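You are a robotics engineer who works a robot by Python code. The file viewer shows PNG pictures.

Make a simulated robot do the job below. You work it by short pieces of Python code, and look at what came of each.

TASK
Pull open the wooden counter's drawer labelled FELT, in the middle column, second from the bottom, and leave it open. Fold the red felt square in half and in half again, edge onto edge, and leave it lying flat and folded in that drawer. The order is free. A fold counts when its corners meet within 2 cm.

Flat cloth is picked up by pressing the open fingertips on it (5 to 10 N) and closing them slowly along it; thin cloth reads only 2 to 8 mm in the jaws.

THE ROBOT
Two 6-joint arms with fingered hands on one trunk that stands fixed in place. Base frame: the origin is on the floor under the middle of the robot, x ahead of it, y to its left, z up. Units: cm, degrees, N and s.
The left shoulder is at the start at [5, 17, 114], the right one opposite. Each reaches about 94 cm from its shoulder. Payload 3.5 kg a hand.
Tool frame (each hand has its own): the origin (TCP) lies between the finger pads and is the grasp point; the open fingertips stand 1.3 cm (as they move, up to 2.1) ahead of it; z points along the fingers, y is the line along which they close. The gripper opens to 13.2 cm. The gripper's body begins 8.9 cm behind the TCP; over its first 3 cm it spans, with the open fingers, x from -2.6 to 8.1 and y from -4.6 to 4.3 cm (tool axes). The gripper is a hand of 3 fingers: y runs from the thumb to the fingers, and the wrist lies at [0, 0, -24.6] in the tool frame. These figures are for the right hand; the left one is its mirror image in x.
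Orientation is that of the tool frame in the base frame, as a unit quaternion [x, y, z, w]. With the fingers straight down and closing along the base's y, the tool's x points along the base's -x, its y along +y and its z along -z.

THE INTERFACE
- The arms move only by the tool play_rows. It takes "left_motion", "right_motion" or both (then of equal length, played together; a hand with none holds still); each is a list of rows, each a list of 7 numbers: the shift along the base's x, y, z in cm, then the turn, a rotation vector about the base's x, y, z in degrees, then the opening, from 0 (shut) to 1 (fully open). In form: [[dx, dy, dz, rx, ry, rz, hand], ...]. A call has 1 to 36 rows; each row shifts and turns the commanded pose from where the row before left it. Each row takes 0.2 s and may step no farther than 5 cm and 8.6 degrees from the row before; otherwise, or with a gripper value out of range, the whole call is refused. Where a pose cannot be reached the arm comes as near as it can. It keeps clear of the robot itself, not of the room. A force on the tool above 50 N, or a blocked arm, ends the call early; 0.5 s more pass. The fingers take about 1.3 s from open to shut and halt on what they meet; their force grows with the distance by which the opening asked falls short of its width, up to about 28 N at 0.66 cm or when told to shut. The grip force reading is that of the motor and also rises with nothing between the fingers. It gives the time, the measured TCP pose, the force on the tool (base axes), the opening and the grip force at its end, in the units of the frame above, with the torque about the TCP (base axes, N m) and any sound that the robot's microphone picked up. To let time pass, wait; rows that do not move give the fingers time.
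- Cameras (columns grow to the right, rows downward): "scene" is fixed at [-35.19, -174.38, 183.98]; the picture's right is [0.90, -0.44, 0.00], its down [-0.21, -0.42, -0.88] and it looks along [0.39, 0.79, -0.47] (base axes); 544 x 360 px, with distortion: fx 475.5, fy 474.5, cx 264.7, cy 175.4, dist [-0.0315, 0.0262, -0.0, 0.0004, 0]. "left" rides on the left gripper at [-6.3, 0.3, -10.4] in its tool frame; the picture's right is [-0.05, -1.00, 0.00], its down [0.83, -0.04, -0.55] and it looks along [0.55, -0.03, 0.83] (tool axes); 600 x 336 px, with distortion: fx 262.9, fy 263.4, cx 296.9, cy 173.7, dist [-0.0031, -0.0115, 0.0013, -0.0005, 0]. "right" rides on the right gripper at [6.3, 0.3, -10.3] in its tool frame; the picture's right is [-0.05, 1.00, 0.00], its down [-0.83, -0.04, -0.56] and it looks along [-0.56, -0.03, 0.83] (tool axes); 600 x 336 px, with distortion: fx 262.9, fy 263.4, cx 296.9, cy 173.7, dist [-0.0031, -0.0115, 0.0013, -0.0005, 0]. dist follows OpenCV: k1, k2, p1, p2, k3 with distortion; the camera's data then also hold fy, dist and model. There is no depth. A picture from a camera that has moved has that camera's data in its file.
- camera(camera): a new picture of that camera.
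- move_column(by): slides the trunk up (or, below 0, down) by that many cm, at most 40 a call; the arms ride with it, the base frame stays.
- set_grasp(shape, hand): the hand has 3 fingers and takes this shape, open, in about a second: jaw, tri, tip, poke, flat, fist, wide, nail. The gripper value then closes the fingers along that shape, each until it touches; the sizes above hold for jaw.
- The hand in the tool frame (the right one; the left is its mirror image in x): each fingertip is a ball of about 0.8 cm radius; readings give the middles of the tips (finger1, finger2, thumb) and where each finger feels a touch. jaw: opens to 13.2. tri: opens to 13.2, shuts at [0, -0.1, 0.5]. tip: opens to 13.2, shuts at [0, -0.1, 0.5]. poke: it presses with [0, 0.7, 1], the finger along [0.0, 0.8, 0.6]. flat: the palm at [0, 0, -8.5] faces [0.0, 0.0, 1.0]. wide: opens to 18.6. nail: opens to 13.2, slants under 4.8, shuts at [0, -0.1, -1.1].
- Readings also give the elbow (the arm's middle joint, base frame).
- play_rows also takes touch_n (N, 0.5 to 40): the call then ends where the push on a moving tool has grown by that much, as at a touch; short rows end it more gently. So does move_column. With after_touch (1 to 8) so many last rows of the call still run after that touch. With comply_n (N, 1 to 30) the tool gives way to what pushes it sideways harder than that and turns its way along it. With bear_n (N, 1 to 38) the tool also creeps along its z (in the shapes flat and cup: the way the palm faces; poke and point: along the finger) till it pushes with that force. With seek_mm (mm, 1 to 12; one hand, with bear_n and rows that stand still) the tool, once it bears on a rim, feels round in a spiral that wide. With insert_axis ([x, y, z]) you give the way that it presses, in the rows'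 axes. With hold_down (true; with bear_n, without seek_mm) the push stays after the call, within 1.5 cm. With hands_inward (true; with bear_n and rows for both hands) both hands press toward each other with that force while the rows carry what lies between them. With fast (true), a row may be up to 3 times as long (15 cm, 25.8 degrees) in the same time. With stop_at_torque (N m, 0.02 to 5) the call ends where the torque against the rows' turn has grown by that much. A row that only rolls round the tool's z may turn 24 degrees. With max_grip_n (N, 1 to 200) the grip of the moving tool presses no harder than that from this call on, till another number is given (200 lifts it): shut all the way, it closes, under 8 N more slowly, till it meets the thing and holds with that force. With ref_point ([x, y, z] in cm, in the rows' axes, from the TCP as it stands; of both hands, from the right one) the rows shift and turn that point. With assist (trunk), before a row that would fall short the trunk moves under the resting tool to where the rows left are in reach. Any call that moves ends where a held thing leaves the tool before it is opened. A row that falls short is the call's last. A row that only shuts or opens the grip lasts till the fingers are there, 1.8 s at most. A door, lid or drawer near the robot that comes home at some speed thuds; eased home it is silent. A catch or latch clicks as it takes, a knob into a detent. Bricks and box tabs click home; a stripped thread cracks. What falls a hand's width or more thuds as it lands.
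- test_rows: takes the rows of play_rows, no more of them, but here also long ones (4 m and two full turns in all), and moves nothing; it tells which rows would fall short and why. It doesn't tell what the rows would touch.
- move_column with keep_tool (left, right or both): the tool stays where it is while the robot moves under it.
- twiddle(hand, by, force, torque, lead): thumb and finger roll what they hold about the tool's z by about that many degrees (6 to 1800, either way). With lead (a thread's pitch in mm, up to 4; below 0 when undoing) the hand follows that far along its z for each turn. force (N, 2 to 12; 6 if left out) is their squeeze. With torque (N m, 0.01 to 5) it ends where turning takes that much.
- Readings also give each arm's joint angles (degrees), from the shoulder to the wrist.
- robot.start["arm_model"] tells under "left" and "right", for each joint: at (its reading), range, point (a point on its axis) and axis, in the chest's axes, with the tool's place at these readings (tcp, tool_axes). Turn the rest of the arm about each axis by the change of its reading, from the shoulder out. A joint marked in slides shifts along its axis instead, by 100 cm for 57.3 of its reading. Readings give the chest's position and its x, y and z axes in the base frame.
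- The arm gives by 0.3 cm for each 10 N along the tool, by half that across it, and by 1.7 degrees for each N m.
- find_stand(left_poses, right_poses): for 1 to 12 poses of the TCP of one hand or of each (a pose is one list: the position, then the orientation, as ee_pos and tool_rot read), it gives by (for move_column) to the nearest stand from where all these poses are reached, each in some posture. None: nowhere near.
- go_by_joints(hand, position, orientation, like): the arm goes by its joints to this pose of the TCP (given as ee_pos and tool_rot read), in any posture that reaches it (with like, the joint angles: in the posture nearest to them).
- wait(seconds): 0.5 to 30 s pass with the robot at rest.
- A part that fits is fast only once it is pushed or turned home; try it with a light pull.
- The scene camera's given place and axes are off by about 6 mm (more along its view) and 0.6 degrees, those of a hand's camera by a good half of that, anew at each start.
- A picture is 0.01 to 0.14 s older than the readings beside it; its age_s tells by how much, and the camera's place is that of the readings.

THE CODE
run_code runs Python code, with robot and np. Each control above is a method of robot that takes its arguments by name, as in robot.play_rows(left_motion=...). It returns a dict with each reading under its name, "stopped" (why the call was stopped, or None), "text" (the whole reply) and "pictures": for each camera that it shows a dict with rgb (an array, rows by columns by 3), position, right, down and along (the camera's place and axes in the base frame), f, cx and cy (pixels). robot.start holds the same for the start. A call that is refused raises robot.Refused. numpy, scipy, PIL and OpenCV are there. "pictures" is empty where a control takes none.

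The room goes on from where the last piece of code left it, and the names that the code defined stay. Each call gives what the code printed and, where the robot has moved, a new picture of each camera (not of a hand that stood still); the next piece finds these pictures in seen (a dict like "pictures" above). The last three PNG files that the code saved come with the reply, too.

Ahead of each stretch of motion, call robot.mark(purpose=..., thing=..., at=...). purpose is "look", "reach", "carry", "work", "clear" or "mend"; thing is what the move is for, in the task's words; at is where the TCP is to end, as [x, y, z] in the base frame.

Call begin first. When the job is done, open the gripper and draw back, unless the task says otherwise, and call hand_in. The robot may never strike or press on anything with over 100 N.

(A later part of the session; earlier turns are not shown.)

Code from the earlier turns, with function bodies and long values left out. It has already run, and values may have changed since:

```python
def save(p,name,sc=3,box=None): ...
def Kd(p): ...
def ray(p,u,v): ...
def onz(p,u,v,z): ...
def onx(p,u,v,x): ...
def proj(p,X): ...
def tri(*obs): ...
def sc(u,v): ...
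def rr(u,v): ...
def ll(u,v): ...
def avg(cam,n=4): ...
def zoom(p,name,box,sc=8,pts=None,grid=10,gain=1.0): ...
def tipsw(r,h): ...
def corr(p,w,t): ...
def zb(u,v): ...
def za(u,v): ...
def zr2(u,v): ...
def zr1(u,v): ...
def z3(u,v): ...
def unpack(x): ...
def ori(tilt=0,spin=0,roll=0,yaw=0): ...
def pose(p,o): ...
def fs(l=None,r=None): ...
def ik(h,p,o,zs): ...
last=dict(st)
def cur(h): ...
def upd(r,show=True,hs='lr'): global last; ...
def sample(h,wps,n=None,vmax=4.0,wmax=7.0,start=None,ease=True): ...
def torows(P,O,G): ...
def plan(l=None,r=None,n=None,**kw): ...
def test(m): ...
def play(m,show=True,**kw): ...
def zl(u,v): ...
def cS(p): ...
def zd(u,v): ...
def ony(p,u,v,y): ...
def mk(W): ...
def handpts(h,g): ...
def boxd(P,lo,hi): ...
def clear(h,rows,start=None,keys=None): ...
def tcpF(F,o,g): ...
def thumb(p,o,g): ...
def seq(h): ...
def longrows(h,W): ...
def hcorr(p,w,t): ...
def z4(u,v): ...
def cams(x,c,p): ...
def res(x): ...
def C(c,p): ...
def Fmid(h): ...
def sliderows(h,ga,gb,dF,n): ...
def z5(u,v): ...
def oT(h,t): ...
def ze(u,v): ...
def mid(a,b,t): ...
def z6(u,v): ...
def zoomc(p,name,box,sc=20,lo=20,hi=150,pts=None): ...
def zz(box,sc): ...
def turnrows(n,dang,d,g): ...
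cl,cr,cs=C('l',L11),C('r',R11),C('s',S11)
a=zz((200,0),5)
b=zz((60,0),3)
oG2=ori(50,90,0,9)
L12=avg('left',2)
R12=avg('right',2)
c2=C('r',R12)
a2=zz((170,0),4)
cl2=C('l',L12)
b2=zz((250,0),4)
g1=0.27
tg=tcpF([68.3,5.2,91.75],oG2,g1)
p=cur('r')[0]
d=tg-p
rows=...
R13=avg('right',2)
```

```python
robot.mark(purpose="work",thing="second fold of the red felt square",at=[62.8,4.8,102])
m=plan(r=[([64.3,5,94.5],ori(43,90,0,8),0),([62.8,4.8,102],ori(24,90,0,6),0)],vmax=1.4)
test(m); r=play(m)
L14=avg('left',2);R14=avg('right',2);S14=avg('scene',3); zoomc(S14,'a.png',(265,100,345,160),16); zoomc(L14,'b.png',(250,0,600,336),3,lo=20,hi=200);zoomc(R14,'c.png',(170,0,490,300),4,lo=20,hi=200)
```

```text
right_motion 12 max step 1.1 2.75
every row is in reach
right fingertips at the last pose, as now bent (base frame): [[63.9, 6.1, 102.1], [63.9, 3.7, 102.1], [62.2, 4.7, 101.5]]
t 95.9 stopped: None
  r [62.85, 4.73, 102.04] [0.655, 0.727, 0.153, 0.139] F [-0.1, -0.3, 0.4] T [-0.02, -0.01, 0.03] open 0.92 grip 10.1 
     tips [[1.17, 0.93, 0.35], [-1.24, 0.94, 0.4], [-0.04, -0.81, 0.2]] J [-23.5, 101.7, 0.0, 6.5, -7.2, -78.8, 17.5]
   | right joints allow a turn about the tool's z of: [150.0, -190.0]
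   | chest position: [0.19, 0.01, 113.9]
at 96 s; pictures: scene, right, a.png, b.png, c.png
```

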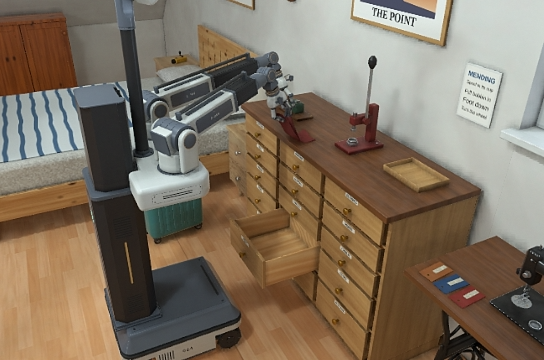

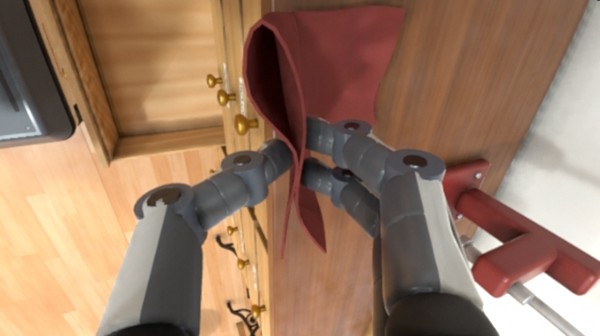

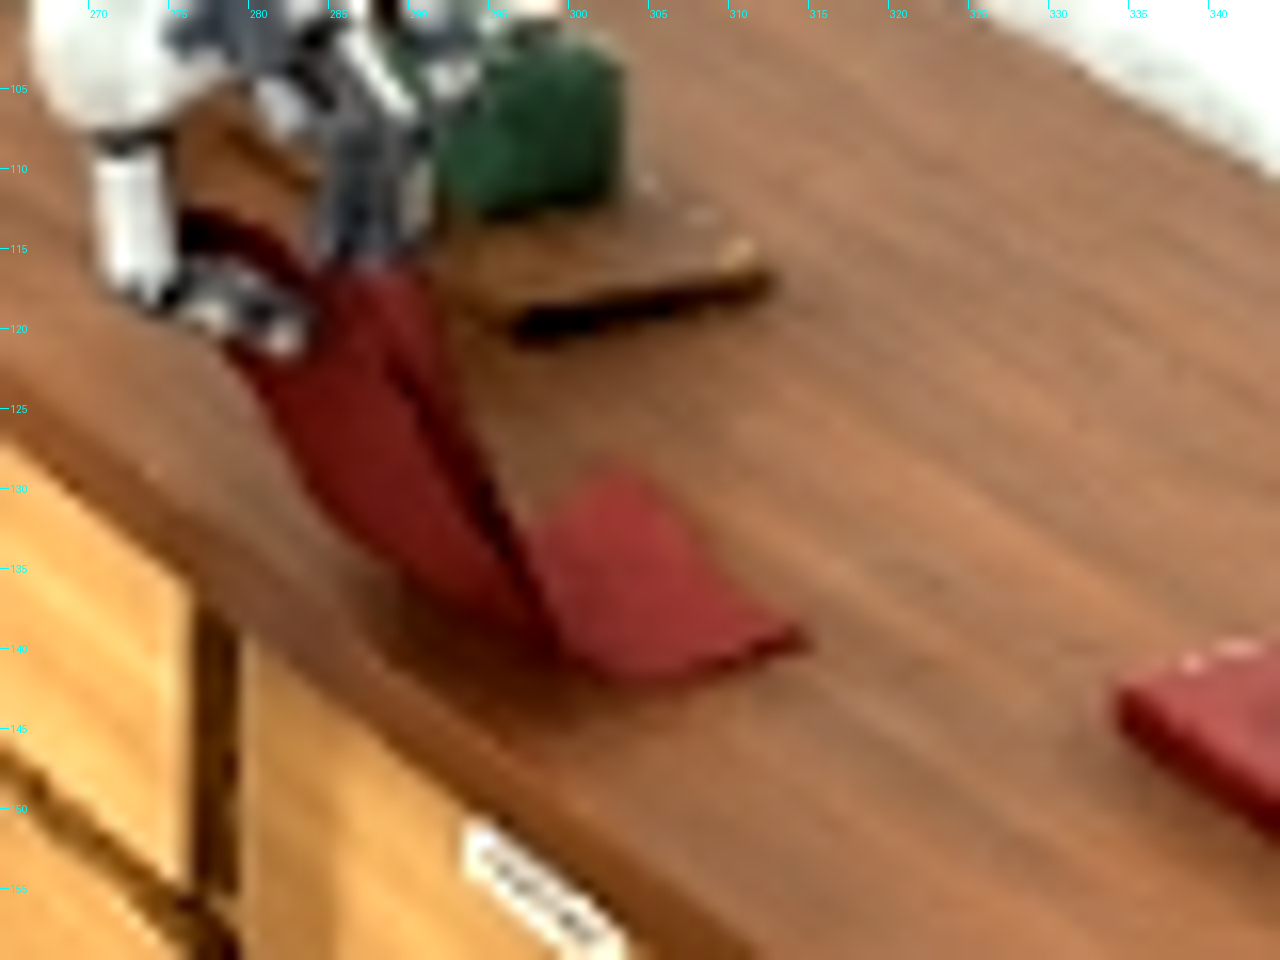

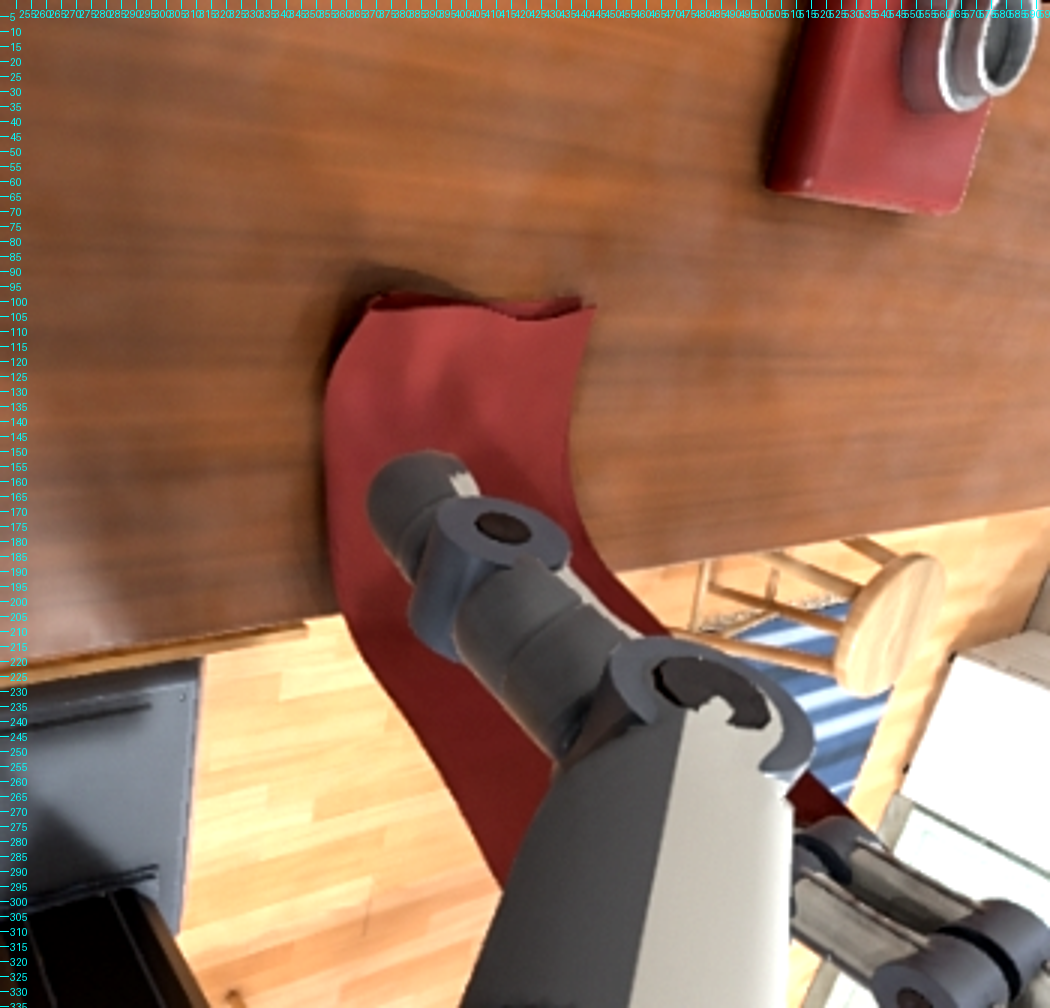

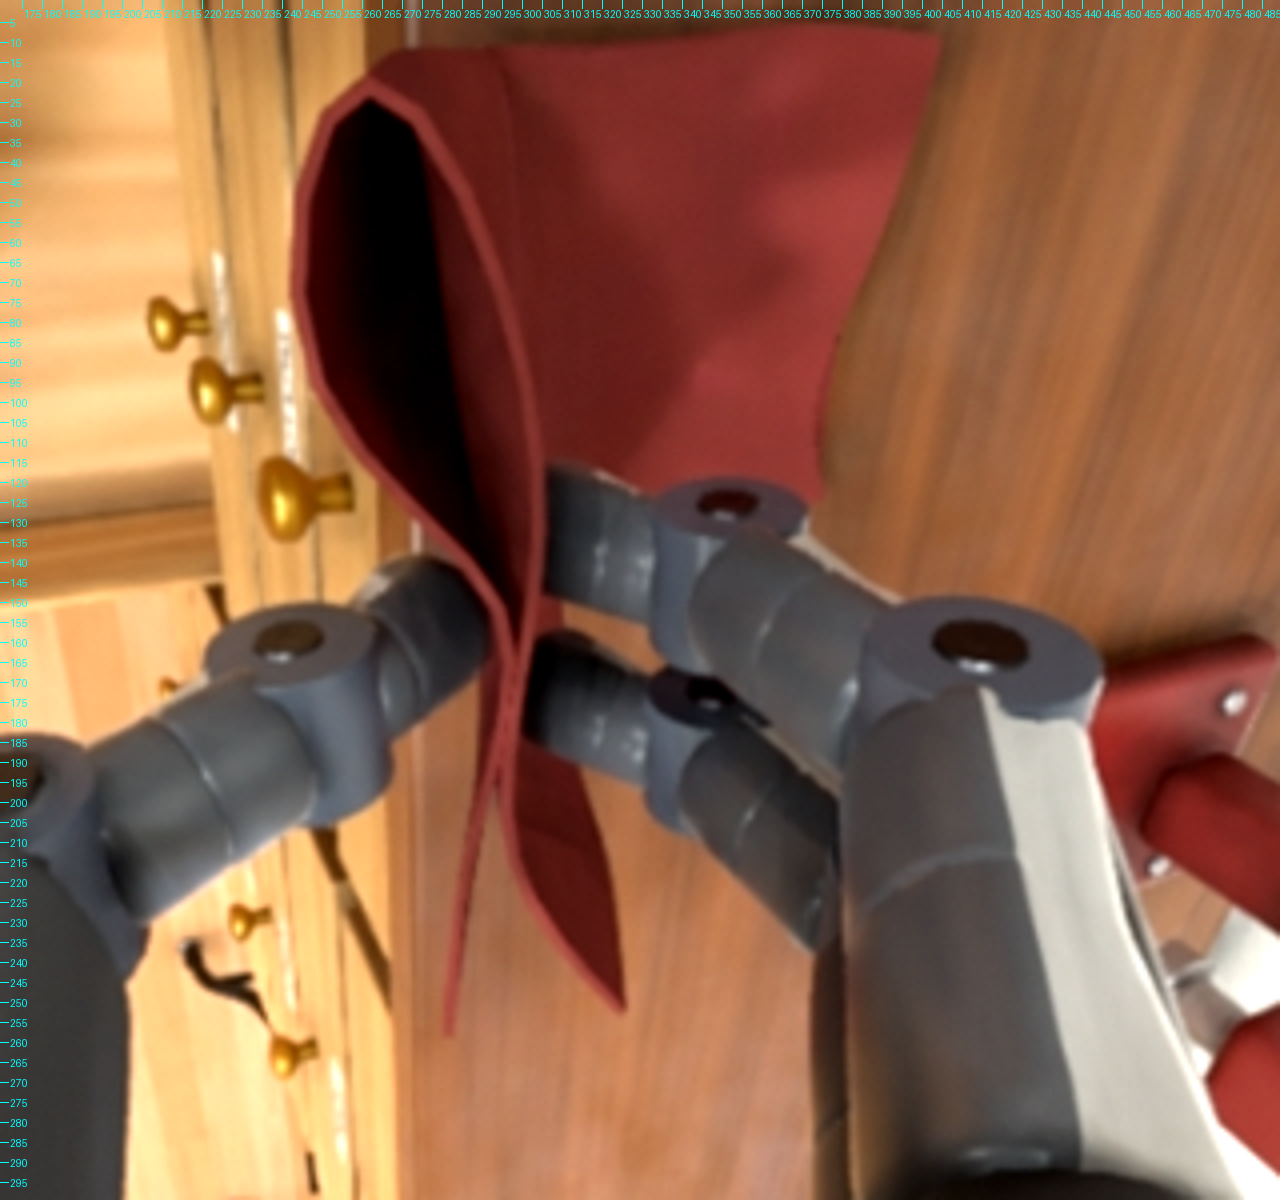

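```python
cl,cr,cs=C('l',L14),C('r',R14),C('s',S14); b=zz((250,0),3); a=zz((170,0),4); s_=zz((265,100),16)
print('far up corner',tri((cl,*b(595,308)),(cr,*a(824,498))),'far low',onz(cl,*b(580,297),90.15).round(1))
print('far crease',tri((cl,*b(370,305)),(cr,*a(941,36))))
print('far mid',onz(cl,*b(480,303),90.4).round(1))
p,o=cur('r'); Mi=o.inv()
for nm,uv in (('crease',a(370,90)),('outer corner',a(449,1036)),('inner corner',a(624,1014))):
    O,d=ray(cr,*uv); Ot=Mi.apply(O-p); dt=Mi.apply(d)
    print(nm,[(Ot+dt*(z-Ot[2])/dt[2]).round(1) for z in (-1,-1.7,-2.4)])
```

```text
far up corner (array([77.74,  0.79, 90.98]), [0.07, 0.07]) far low [78.1  0.6 90.2]
far crease (array([77.62, 11.59, 91.83]), [0.07, 0.07])
far mid [77.8  5.7 90.4]
crease [array([ 6. , -0.5, -1. ]), array([ 6. , -0.4, -1.7]), array([ 6.1, -0.3, -2.4])]
outer corner [array([-6. , -0.9, -1. ]), array([-5.1, -0.7, -1.7]), array([-4.2, -0.6, -2.4])]
inner corner [array([-5.6,  1.7, -1. ]), array([-4.8,  1.6, -1.7]), array([-3.9,  1.6, -2.4])]
at 96 s; pictures: none, as the robot has not moved
```

```python
oF=ori(15,90,2,1)
robot.mark(purpose="work",thing="second fold of the red felt square",at=[74.8,5.7,95])
m=plan(r=[([67,5.2,101],ori(19,90,1,4),0),([71.6,5.6,99],ori(16,90,2,2),0),([74.8,5.7,95],oF,0)],vmax=1.3)
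test(m); r=play(m)
L15=avg('left',1);R15=avg('right',1);S15=avg('scene',2); zoomc(S15,'a.png',(270,105,335,155),20); zoomc(L15,'b.png',(300,30,600,280),4,lo=20,hi=200);zoomc(R15,'c.png',(100,0,450,300),4,lo=20,hi=200)
```

```text
right_motion 15 max step 1.17 1.4
every row is in reach
right fingertips at the last pose, as now bent (base frame): [[75.8, 7.0, 94.9], [75.8, 4.6, 94.8], [74.1, 5.8, 94.6]]
t 99.5 stopped: None
  r [74.82, 5.77, 94.82] [0.697, 0.705, 0.108, 0.08] F [0.1, -0.6, -0.4] T [-0.03, 0.01, -0.03] open 0.92 grip 10.0 
     tips [[1.17, 0.93, 0.35], [-1.24, 0.94, 0.4], [-0.04, -0.81, 0.2]] J [-19.0, 94.1, 0.0, 14.3, -2.7, -78.8, 18.5]
   | right joints allow a turn about the tool's z of: [150.0, -190.0]
   | chest position: [0.2, 0.01, 113.9]
at 100 s; pictures: scene, right, a.png, b.png, c.png
```

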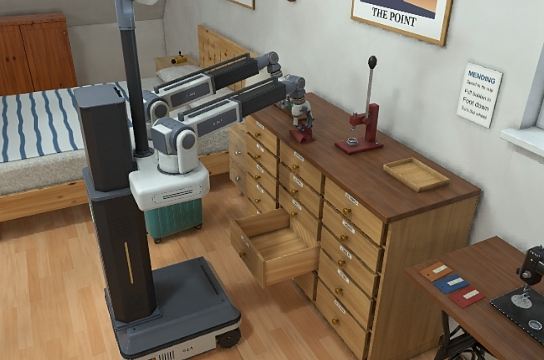

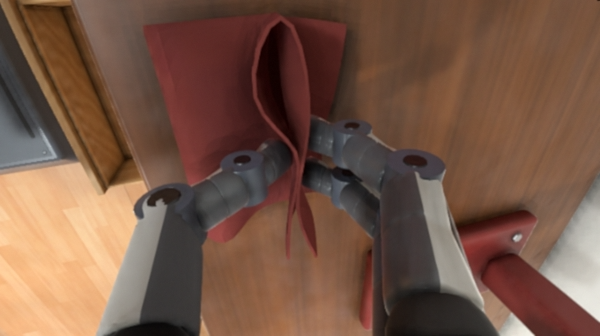

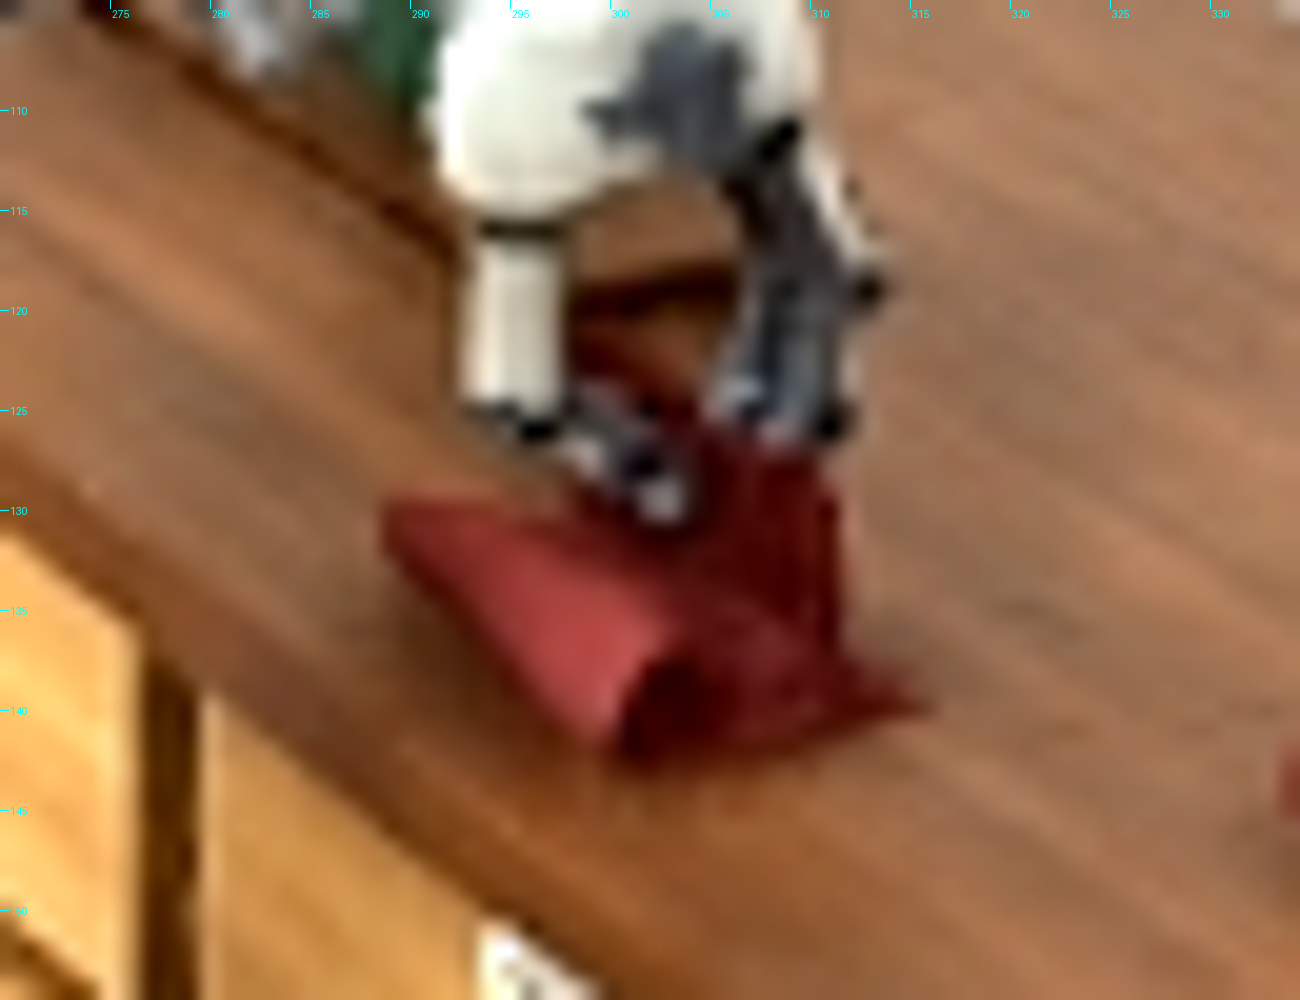

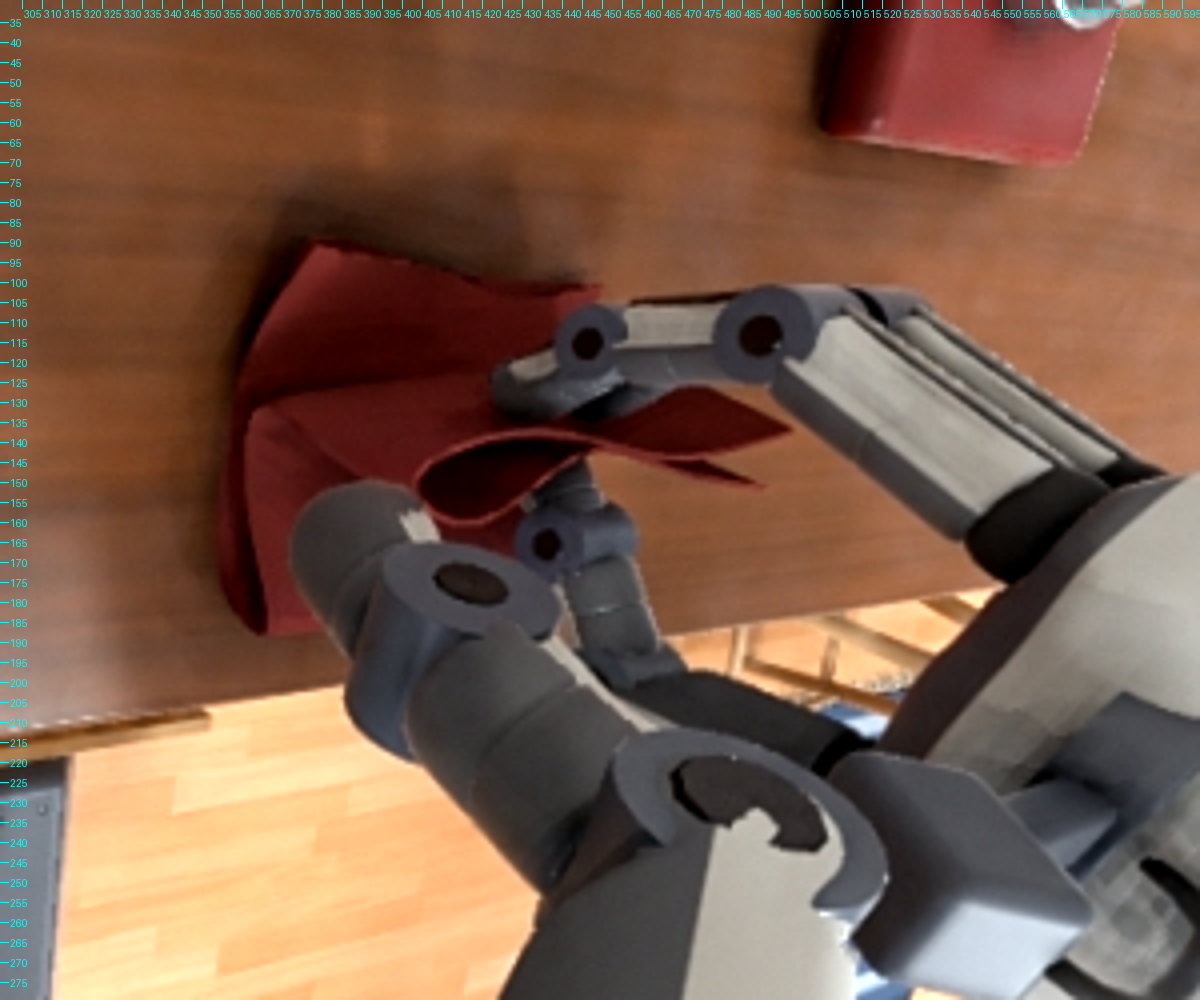

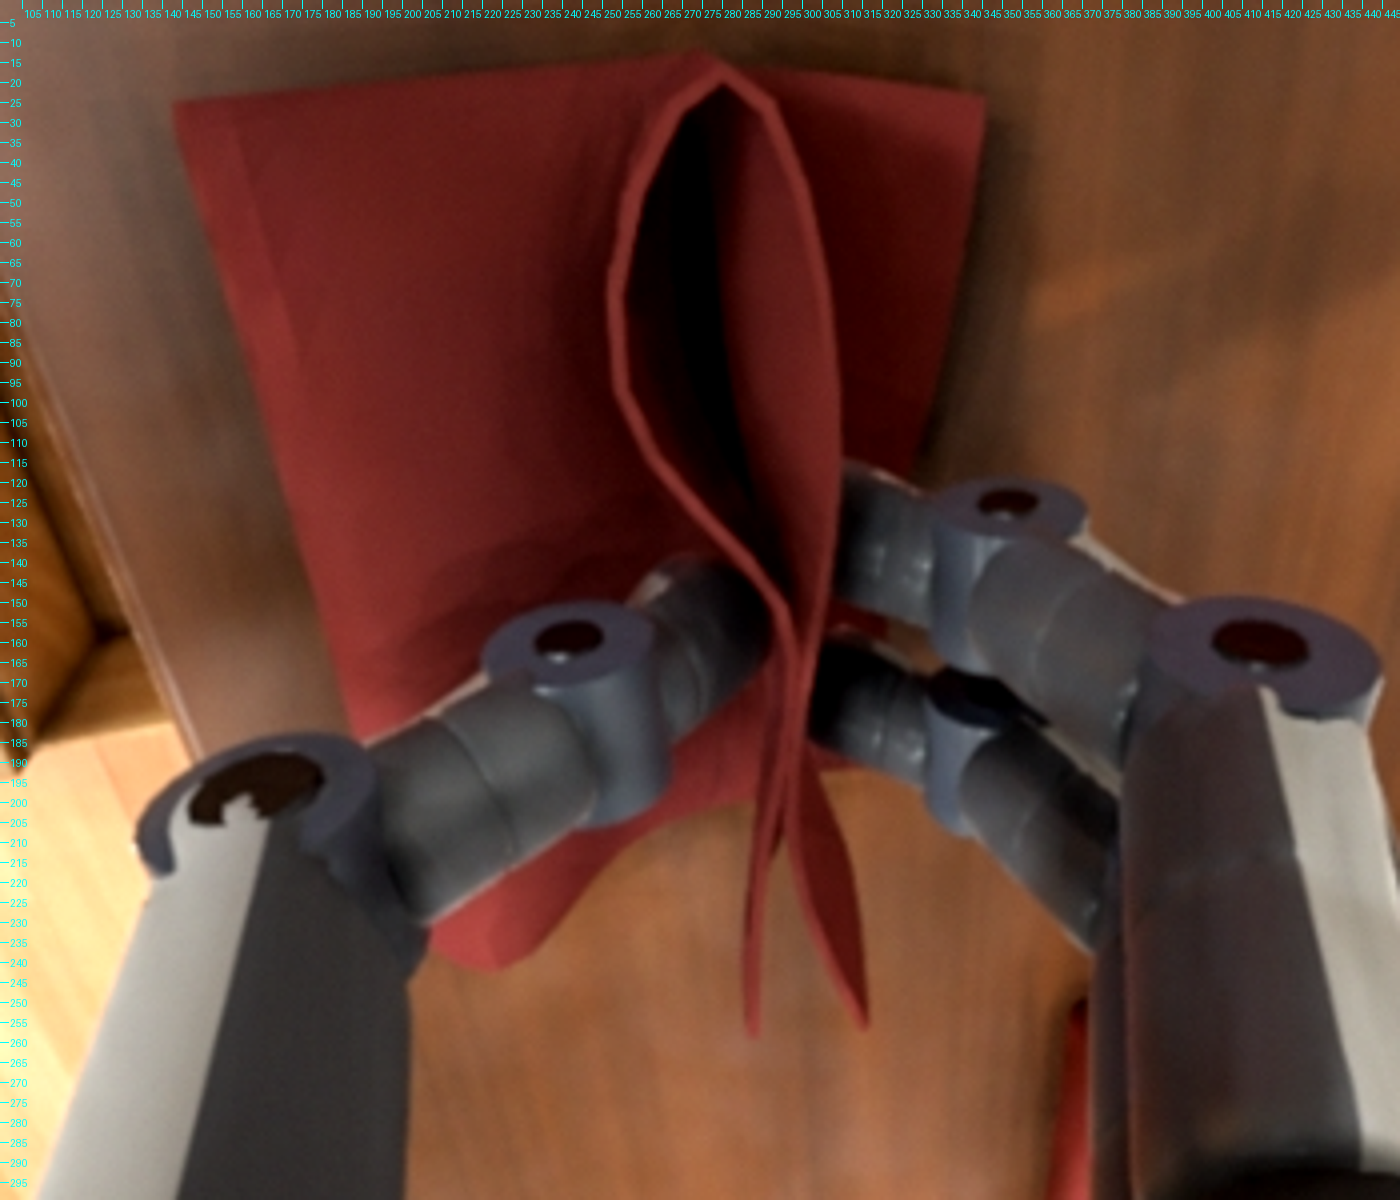

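```python
cl,cr,cs=C('l',L15),C('r',R15),C('s',S15); b=zz((300,30),4); a=zz((100,0),4); s_=zz((270,105),20)
A={}
A['far crease']=tri((cl,*b(315,243)),(cr,*a(985,98)))
A['crease2 at crease1']=tri((cl,*b(258,633)),(cr,*a(174,102)),(cs,*s_(385,505)))
A['S bend']=tri((cl,*b(255,410)),(cr,*a(705,52)))
A['held crease']=tri((cl,*b(416,485)),(cr,*a(722,62)))
A['outer corner']=tri((cl,*b(765,487)),(cr,*a(753,1036)))
A['inner corner']=tri((cl,*b(792,430)),(cr,*a(866,1030)))
for k,v in A.items(): print(k,v)
print('far low corner',onz(cl,*b(590,286),90.15).round(1),onz(cs,*s_(932,708),90.15).round(1),'up',onz(cl,*b(603,288),90.9).round(1))
print('loop free side',[ony(cs,*s_(*q),0.3).round(1) for q in [(625,765),(615,720),(650,665),(690,640),(740,680),(835,660),(835,520)]])
print('loop top',tri((cr,*a(495,968)),(cs,*s_(680,645))))
```

```text
far crease (array([78.64, 11.15, 91.97]), [0.01, 0.01])
crease2 at crease1 (array([69.41, 11.66, 92.46]), [0.06, 0.09, 0.04])
S bend (array([74.98, 11.9 , 91.71]), [0.22, 0.22])
held crease (array([74.26, 11.73, 96.81]), [0.07, 0.07])
outer corner (array([73.79,  1.64, 97.3 ]), [0.05, 0.05])
inner corner (array([75.16,  1.42, 97.42]), [0.04, 0.04])
far low corner [77.9 -0.2 90.2] [78.   0.  90.2] up [77.8  0.2 90.9]
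loop free side [array([69.7,  0.3, 90.2]), array([69.4,  0.3, 91.4]), array([70.2,  0.3, 92.6]), array([71.3,  0.3, 93.1]), array([72.7,  0.3, 91.8]), array([75.3,  0.3, 91.8]), array([75.1,  0.3, 95.4])]
loop top (array([70.58, -0.2 , 93.26]), [0.13, 0.13])
at 100 s; pictures: none, as the robot has not moved
```

```python
oF=ori(14,90,1,-3.5)
robot.mark(purpose="work",thing="second fold of the red felt square",at=[74.0,4.8,93.1])
m=plan(r=[([74.0,5.1,94.2],ori(14.5,90,1.5,-1.5),0),([74.0,4.8,93.1],oF,0)],vmax=0.5)
test(m); r=play(m)
L16=avg('left',1);R16=avg('right',1);S16=avg('scene',2); zoomc(S16,'a.png',(270,105,335,155),20); zoomc(L16,'b.png',(300,30,600,280),4,lo=20,hi=200);zoomc(R16,'c.png',(50,0,400,300),4,lo=20,hi=200)
```

```text
right_motion 7 max step 0.46 0.85
every row is in reach
right fingertips at the last pose, as now bent (base frame): [[75.1, 5.9, 93.1], [74.8, 3.5, 93.1], [73.2, 4.9, 92.9]]
t 101.5 stopped: None
  r [74.01, 4.73, 93.3] [0.724, 0.679, 0.089, 0.084] F [-0.6, -1.6, 5.4] T [-0.01, -0.03, 0.01] open 0.95 grip 9.9 
     tips [[1.17, 0.93, 0.35], [-1.23, 0.91, 0.25], [0.06, -0.62, 0.07]] J [-19.0, 92.9, 0.0, 14.1, -4.6, -79.6, 22.9]
   | right joints allow a turn about the tool's z of: [150.0, -190.0]
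   | chest position: [0.16, -0.01, 113.9]
at 102 s; pictures: scene, right, a.png, b.png, c.png
```

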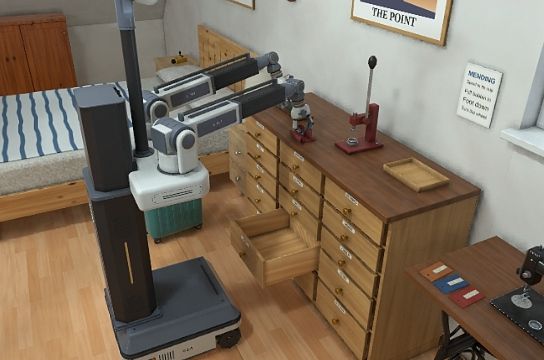

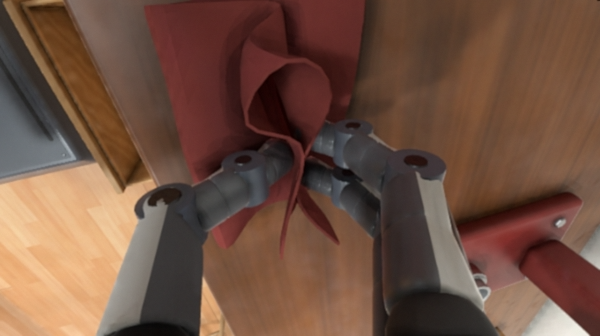

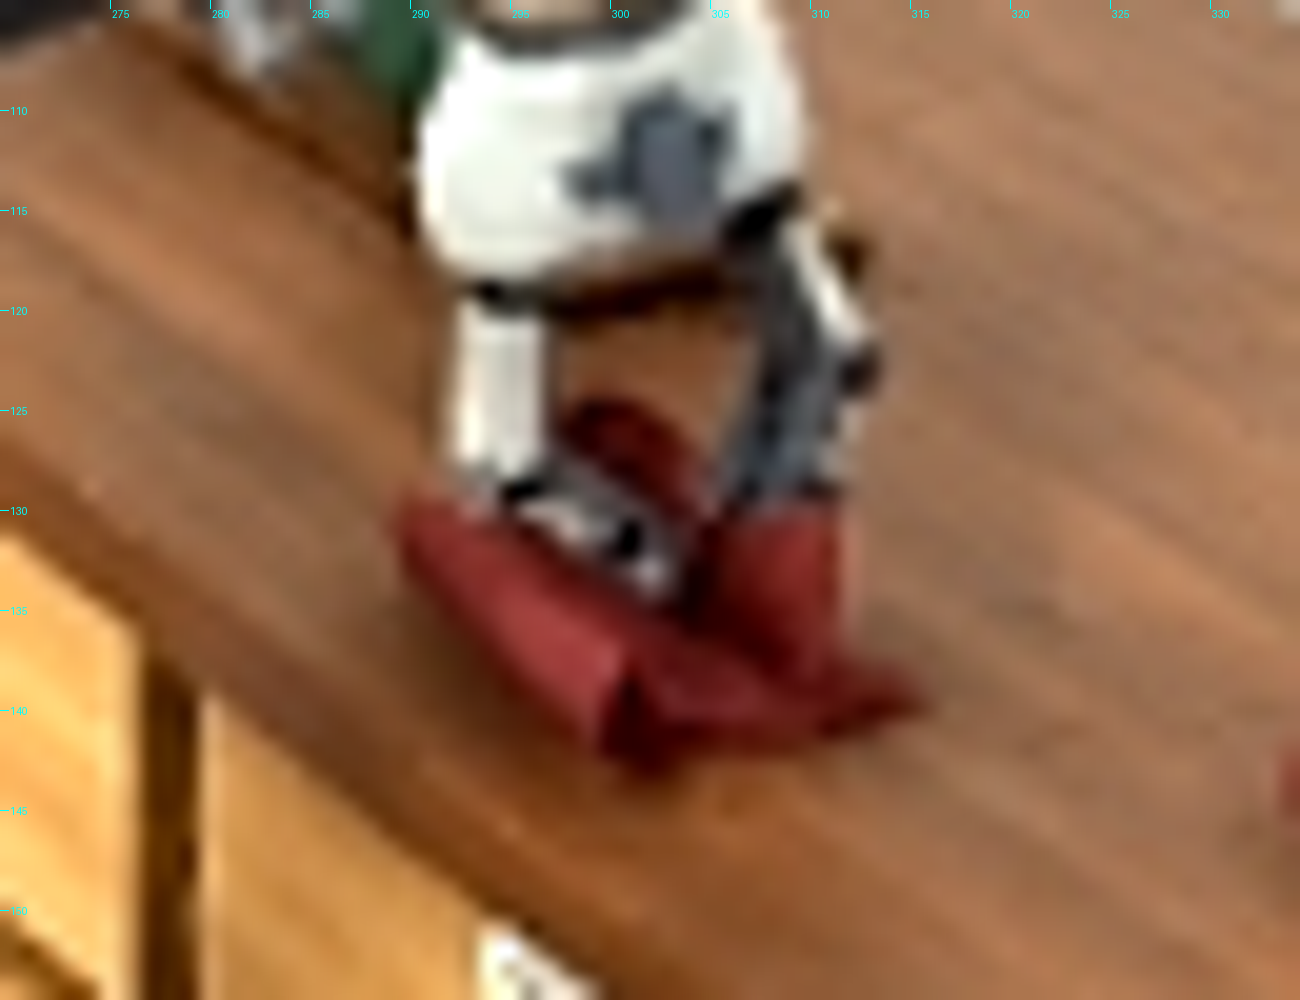

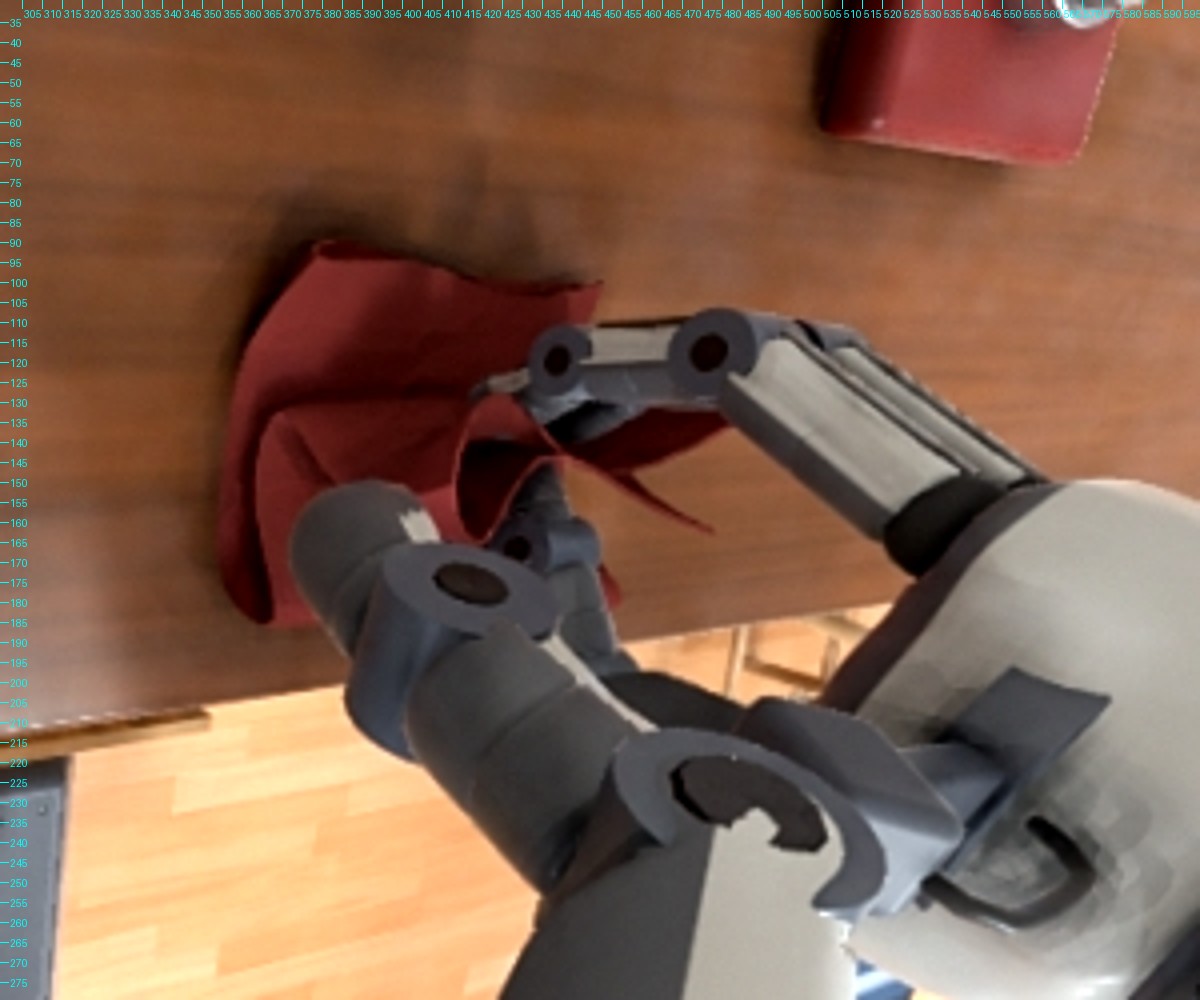

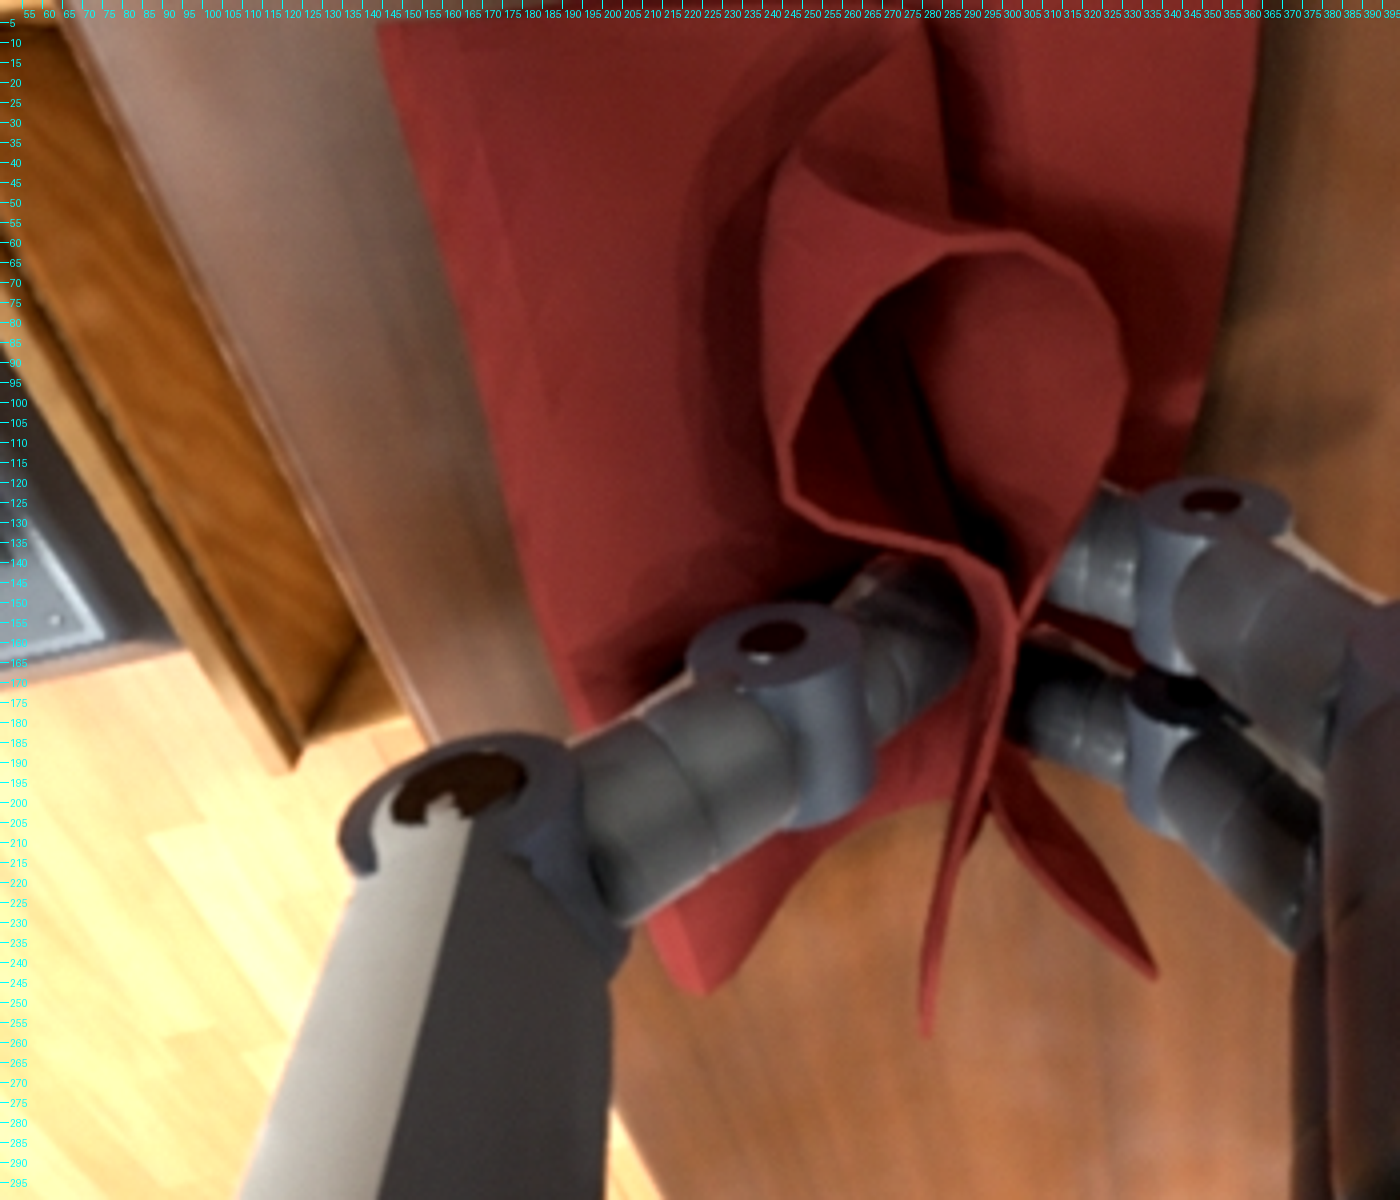

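```python
robot.mark(purpose="mend",thing="second fold of the red felt square",at=[72.0,4.8,96.0])
m=plan(r=[([73.9,4.8,95.6],oF,0),([73.0,4.8,96.4],oF,0),([71.9,4.8,96.0],oF,0)],vmax=0.7)
test(m); r=play(m)
L17=avg('left',1);R17=avg('right',1);S17=avg('scene',2); zoomc(S17,'a.png',(270,105,335,155),20); zoomc(L17,'b.png',(300,30,600,280),4,lo=20,hi=200);zoomc(R17,'c.png',(50,0,400,300),4,lo=20,hi=200)
```

```text
right_motion 10 max step 0.59 0.04
every row is in reach
right fingertips at the last pose, as now bent (base frame): [[73.0, 6.0, 95.8], [72.7, 3.6, 95.8], [71.2, 4.9, 95.7]]
t 103.9 stopped: None
  r [71.74, 4.86, 96.15] [0.723, 0.68, 0.089, 0.084] F [-0.7, 0.3, 0.0] T [0.02, 0.03, -0.02] open 0.91 grip 9.6 
     tips [[1.17, 0.93, 0.35], [-1.11, 1.04, 0.4], [0.06, -0.62, 0.07]] J [-19.7, 95.4, 0.0, 13.1, -4.7, -82.1, 23.4]
   | right joints allow a turn about the tool's z of: [140.0, -190.0]
   | chest position: [0.2, 0.01, 113.9]
at 104 s; pictures: scene, right, a.png, b.png, c.png
```

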